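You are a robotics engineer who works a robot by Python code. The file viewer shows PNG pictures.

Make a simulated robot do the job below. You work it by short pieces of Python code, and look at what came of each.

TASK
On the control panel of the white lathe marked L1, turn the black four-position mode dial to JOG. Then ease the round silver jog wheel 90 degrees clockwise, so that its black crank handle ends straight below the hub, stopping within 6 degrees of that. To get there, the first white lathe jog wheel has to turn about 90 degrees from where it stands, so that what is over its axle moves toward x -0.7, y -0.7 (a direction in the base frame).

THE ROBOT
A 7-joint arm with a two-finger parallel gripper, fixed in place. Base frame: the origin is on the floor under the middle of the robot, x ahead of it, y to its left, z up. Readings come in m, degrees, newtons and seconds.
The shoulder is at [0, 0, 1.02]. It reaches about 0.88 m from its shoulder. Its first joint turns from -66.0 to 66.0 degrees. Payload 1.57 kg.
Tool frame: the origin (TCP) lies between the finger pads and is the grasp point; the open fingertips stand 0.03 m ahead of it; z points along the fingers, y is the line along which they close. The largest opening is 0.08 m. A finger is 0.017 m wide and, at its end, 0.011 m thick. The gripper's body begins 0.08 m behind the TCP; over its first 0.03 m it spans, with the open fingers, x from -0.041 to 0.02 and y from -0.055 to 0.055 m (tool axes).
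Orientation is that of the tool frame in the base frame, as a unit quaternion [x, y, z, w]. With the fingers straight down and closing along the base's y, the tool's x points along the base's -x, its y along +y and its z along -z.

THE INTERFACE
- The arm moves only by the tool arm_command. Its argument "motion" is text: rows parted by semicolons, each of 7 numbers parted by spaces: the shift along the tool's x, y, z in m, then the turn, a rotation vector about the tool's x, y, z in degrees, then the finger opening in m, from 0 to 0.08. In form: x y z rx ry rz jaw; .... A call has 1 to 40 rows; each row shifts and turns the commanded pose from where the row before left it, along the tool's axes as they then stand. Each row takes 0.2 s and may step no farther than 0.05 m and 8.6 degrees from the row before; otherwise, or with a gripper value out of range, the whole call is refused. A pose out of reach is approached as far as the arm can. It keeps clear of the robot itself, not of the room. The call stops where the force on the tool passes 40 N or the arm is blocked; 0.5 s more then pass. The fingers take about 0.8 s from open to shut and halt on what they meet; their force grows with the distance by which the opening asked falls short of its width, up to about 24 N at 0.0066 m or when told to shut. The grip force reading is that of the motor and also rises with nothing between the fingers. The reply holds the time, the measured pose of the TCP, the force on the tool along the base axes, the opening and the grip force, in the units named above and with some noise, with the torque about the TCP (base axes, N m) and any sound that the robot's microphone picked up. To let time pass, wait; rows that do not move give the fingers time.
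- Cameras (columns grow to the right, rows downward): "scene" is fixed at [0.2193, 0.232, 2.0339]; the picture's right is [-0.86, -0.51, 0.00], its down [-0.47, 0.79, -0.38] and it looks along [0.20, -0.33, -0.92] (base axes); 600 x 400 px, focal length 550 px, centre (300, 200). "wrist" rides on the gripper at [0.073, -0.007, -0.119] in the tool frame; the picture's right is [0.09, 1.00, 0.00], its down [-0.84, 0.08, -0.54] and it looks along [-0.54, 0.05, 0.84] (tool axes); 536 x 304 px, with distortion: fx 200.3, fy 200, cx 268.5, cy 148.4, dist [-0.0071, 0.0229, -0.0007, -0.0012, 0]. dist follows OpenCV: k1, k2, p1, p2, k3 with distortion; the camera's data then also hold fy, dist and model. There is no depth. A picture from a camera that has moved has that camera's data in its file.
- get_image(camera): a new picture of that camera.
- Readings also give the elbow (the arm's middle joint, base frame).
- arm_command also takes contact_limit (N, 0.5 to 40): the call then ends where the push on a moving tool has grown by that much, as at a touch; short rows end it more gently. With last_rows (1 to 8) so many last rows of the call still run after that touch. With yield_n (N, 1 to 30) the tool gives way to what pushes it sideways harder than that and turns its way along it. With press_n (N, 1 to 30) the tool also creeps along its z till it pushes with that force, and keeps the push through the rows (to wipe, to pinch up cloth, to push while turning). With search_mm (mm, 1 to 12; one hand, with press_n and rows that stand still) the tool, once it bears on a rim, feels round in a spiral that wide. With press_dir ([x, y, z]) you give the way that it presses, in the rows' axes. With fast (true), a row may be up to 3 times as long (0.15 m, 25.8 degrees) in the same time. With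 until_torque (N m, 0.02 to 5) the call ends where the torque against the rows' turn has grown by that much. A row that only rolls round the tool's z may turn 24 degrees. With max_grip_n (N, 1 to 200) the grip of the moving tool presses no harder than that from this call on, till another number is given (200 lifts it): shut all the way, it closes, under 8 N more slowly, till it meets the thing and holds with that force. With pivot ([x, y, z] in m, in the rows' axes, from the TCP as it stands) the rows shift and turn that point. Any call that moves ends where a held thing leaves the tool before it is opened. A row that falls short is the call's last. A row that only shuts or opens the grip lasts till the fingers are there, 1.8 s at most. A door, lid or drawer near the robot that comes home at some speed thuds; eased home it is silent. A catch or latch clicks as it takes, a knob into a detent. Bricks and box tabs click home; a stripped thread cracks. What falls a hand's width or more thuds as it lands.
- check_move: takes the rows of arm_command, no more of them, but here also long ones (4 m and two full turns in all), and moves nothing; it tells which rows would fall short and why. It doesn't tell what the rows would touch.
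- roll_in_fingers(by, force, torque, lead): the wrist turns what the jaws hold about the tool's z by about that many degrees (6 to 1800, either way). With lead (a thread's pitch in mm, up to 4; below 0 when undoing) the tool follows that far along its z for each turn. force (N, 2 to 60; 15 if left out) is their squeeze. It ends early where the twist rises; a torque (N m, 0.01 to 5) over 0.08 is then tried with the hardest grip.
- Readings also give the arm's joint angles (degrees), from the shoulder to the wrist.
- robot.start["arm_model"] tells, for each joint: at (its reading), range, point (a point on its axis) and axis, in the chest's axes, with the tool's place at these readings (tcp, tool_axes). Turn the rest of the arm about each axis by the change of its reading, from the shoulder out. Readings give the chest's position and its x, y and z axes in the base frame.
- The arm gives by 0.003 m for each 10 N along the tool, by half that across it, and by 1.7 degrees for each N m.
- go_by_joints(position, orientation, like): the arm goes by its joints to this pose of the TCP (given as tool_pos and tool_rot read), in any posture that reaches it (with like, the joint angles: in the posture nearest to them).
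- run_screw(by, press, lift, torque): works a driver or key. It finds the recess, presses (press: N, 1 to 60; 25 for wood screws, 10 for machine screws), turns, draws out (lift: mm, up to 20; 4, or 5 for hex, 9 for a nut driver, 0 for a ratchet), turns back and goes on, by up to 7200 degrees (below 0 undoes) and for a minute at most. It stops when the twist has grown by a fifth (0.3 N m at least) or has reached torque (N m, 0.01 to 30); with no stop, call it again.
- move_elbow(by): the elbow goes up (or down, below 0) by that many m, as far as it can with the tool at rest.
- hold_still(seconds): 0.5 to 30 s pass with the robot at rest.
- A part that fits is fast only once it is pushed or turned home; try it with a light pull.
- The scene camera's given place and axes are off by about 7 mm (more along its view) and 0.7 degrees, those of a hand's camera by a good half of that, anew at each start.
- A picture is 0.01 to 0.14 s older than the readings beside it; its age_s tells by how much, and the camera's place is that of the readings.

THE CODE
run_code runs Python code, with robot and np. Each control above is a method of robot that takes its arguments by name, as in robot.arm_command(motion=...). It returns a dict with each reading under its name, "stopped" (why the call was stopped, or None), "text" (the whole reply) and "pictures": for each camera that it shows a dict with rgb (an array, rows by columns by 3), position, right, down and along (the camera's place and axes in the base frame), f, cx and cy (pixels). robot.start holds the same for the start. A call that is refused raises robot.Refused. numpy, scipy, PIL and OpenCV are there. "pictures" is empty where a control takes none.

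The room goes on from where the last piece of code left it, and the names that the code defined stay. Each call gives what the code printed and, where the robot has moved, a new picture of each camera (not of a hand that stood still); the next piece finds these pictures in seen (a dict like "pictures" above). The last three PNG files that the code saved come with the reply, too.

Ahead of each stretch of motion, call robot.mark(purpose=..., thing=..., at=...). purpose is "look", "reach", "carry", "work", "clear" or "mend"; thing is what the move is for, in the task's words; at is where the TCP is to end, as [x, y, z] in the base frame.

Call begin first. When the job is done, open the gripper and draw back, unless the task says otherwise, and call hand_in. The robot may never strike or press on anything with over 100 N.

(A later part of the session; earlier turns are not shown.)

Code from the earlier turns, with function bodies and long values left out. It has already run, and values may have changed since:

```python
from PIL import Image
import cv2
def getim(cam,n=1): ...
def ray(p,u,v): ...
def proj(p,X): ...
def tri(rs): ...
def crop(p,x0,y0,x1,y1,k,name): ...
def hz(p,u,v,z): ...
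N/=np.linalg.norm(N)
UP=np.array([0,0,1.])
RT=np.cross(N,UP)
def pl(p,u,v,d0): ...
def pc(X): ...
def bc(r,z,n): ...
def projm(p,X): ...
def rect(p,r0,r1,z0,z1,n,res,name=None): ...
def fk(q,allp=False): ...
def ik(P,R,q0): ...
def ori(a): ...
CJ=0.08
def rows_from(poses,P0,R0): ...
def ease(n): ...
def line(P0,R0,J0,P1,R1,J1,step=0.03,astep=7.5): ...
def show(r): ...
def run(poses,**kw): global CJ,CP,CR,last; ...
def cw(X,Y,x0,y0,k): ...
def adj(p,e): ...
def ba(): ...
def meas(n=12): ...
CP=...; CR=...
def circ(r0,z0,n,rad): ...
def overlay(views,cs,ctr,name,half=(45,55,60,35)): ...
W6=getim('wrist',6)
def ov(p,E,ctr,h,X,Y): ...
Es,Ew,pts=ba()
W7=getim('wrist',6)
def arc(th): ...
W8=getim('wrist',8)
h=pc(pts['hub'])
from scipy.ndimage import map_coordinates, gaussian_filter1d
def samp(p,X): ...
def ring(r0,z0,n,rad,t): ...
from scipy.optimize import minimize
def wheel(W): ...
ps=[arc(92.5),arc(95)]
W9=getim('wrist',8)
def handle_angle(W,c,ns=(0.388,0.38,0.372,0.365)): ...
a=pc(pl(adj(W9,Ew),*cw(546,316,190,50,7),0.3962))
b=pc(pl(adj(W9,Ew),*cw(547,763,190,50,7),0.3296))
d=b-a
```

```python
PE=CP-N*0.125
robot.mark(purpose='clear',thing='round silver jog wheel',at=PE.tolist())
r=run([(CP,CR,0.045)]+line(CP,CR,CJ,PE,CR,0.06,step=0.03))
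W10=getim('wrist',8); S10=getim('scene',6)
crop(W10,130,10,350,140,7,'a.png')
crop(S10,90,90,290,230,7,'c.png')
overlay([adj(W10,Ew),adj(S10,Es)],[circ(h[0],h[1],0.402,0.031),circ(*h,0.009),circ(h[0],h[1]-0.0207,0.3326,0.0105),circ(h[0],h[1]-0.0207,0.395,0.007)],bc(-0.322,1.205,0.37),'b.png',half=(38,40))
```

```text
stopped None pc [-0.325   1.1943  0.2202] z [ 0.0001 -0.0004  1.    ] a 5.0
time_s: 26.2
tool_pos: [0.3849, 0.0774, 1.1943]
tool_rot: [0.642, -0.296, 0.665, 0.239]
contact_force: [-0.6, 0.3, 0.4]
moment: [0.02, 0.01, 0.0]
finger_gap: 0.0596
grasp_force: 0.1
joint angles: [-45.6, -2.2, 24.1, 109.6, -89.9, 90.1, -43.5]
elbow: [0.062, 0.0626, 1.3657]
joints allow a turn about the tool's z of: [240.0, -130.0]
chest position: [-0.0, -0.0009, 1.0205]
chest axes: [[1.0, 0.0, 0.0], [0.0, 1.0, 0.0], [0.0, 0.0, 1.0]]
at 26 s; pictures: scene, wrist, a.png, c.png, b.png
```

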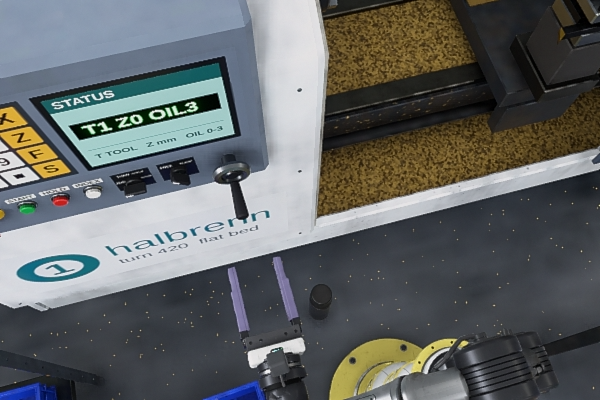

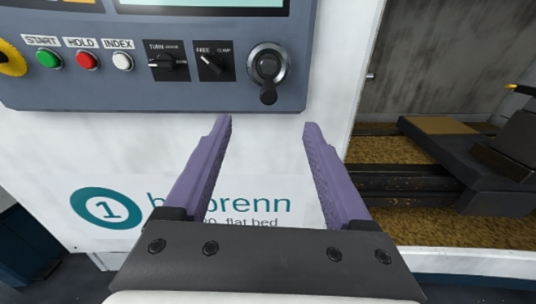

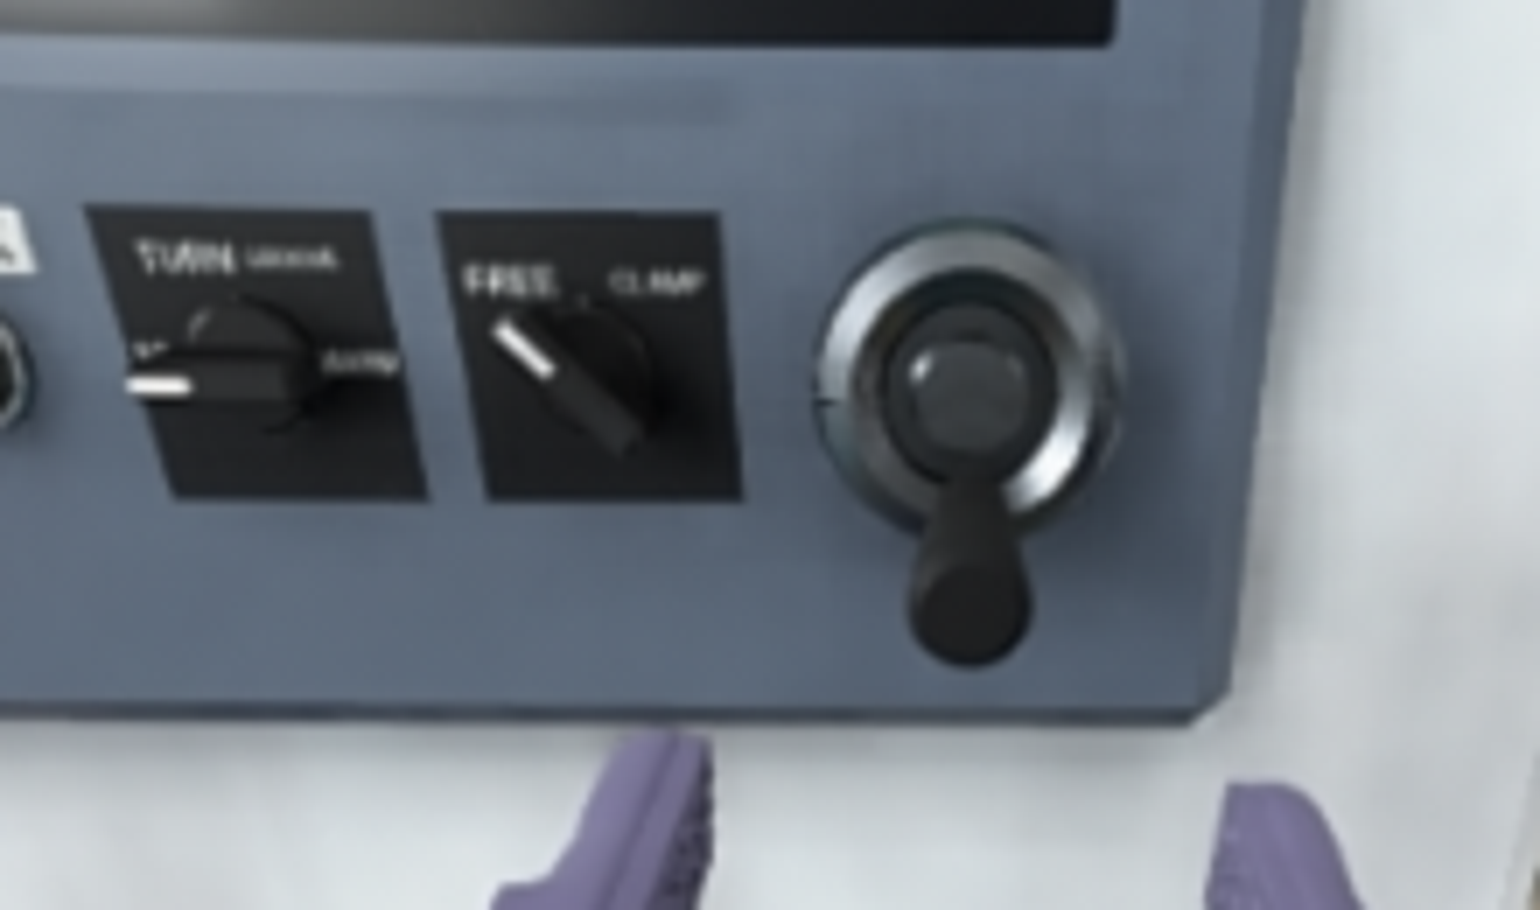

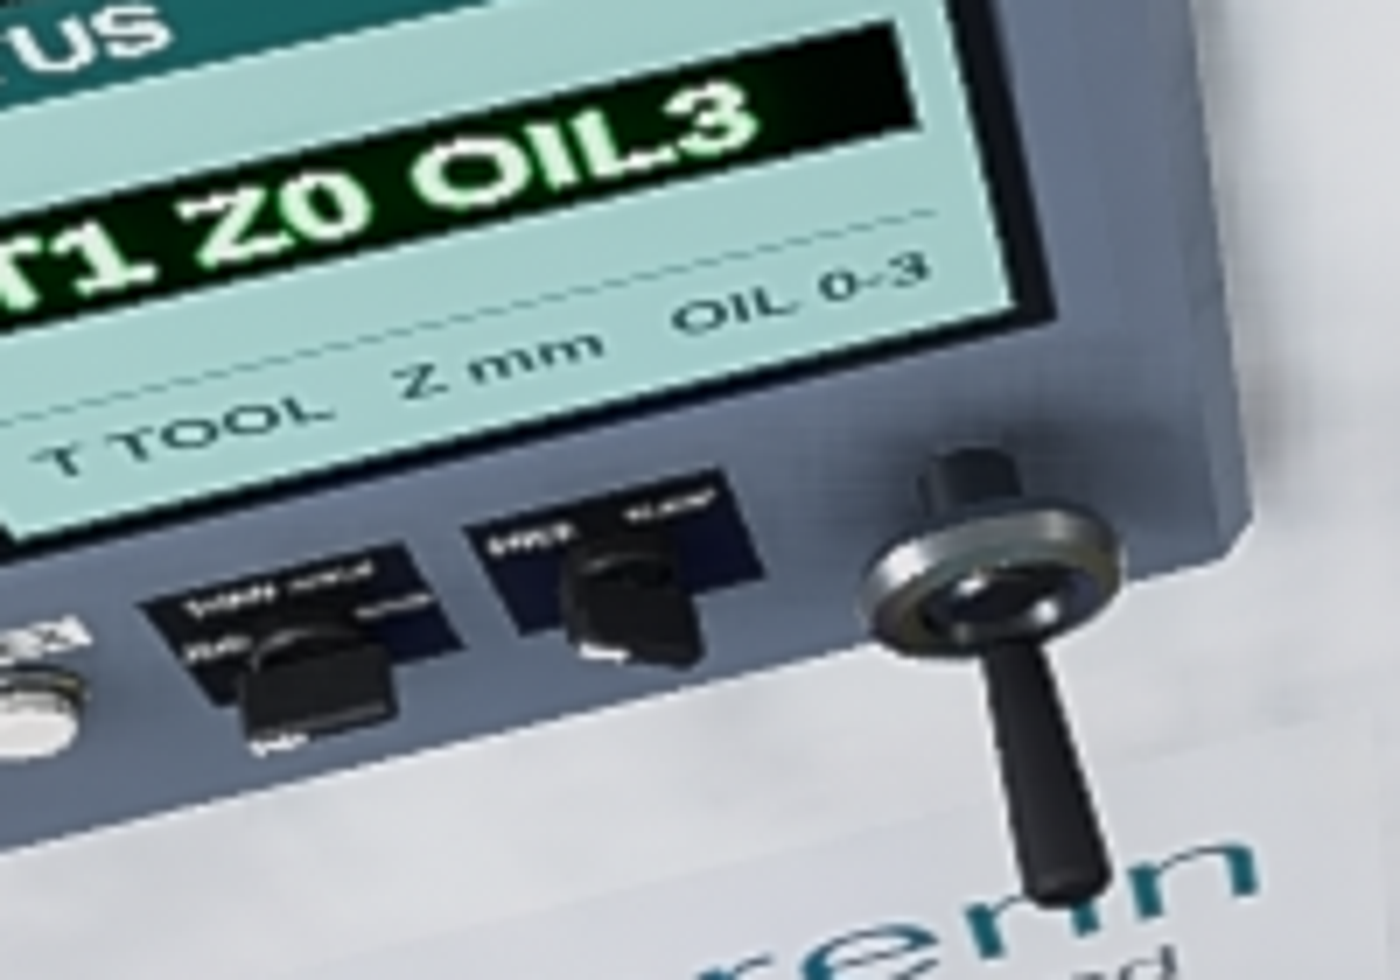

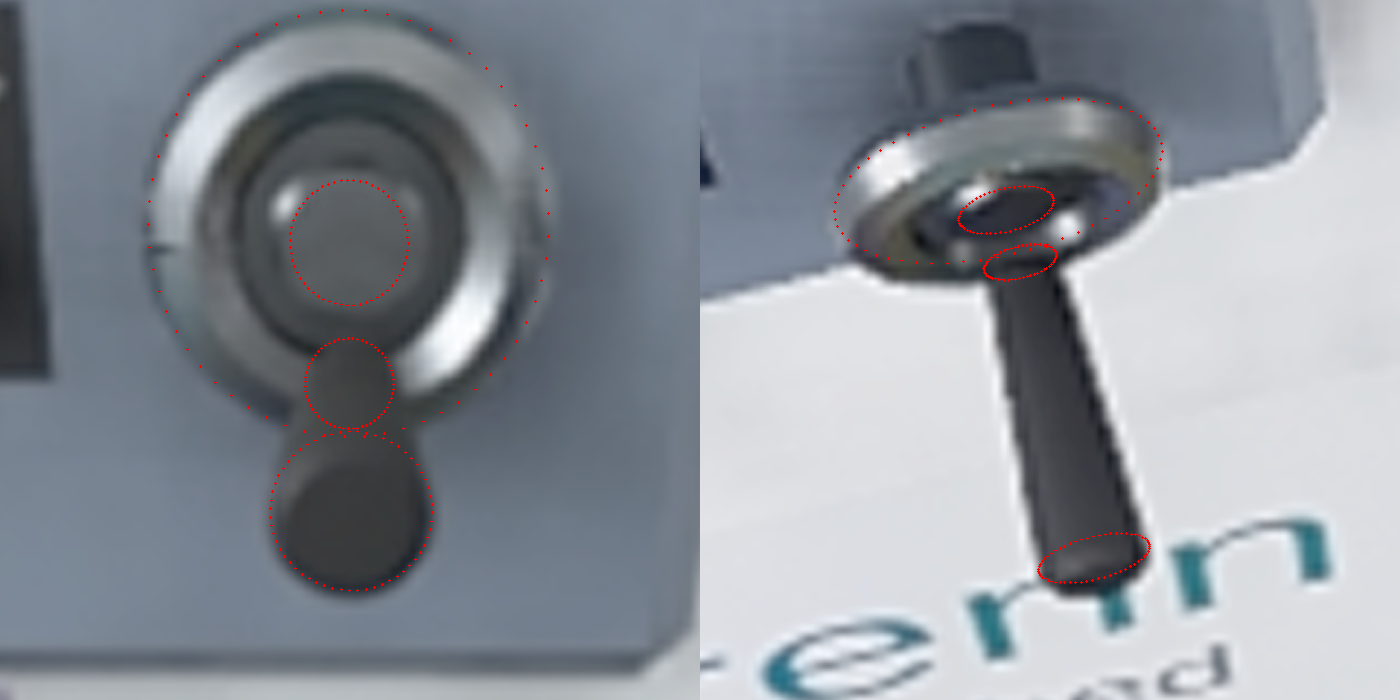

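Request:
hand_in()

```text
Handed in.
```

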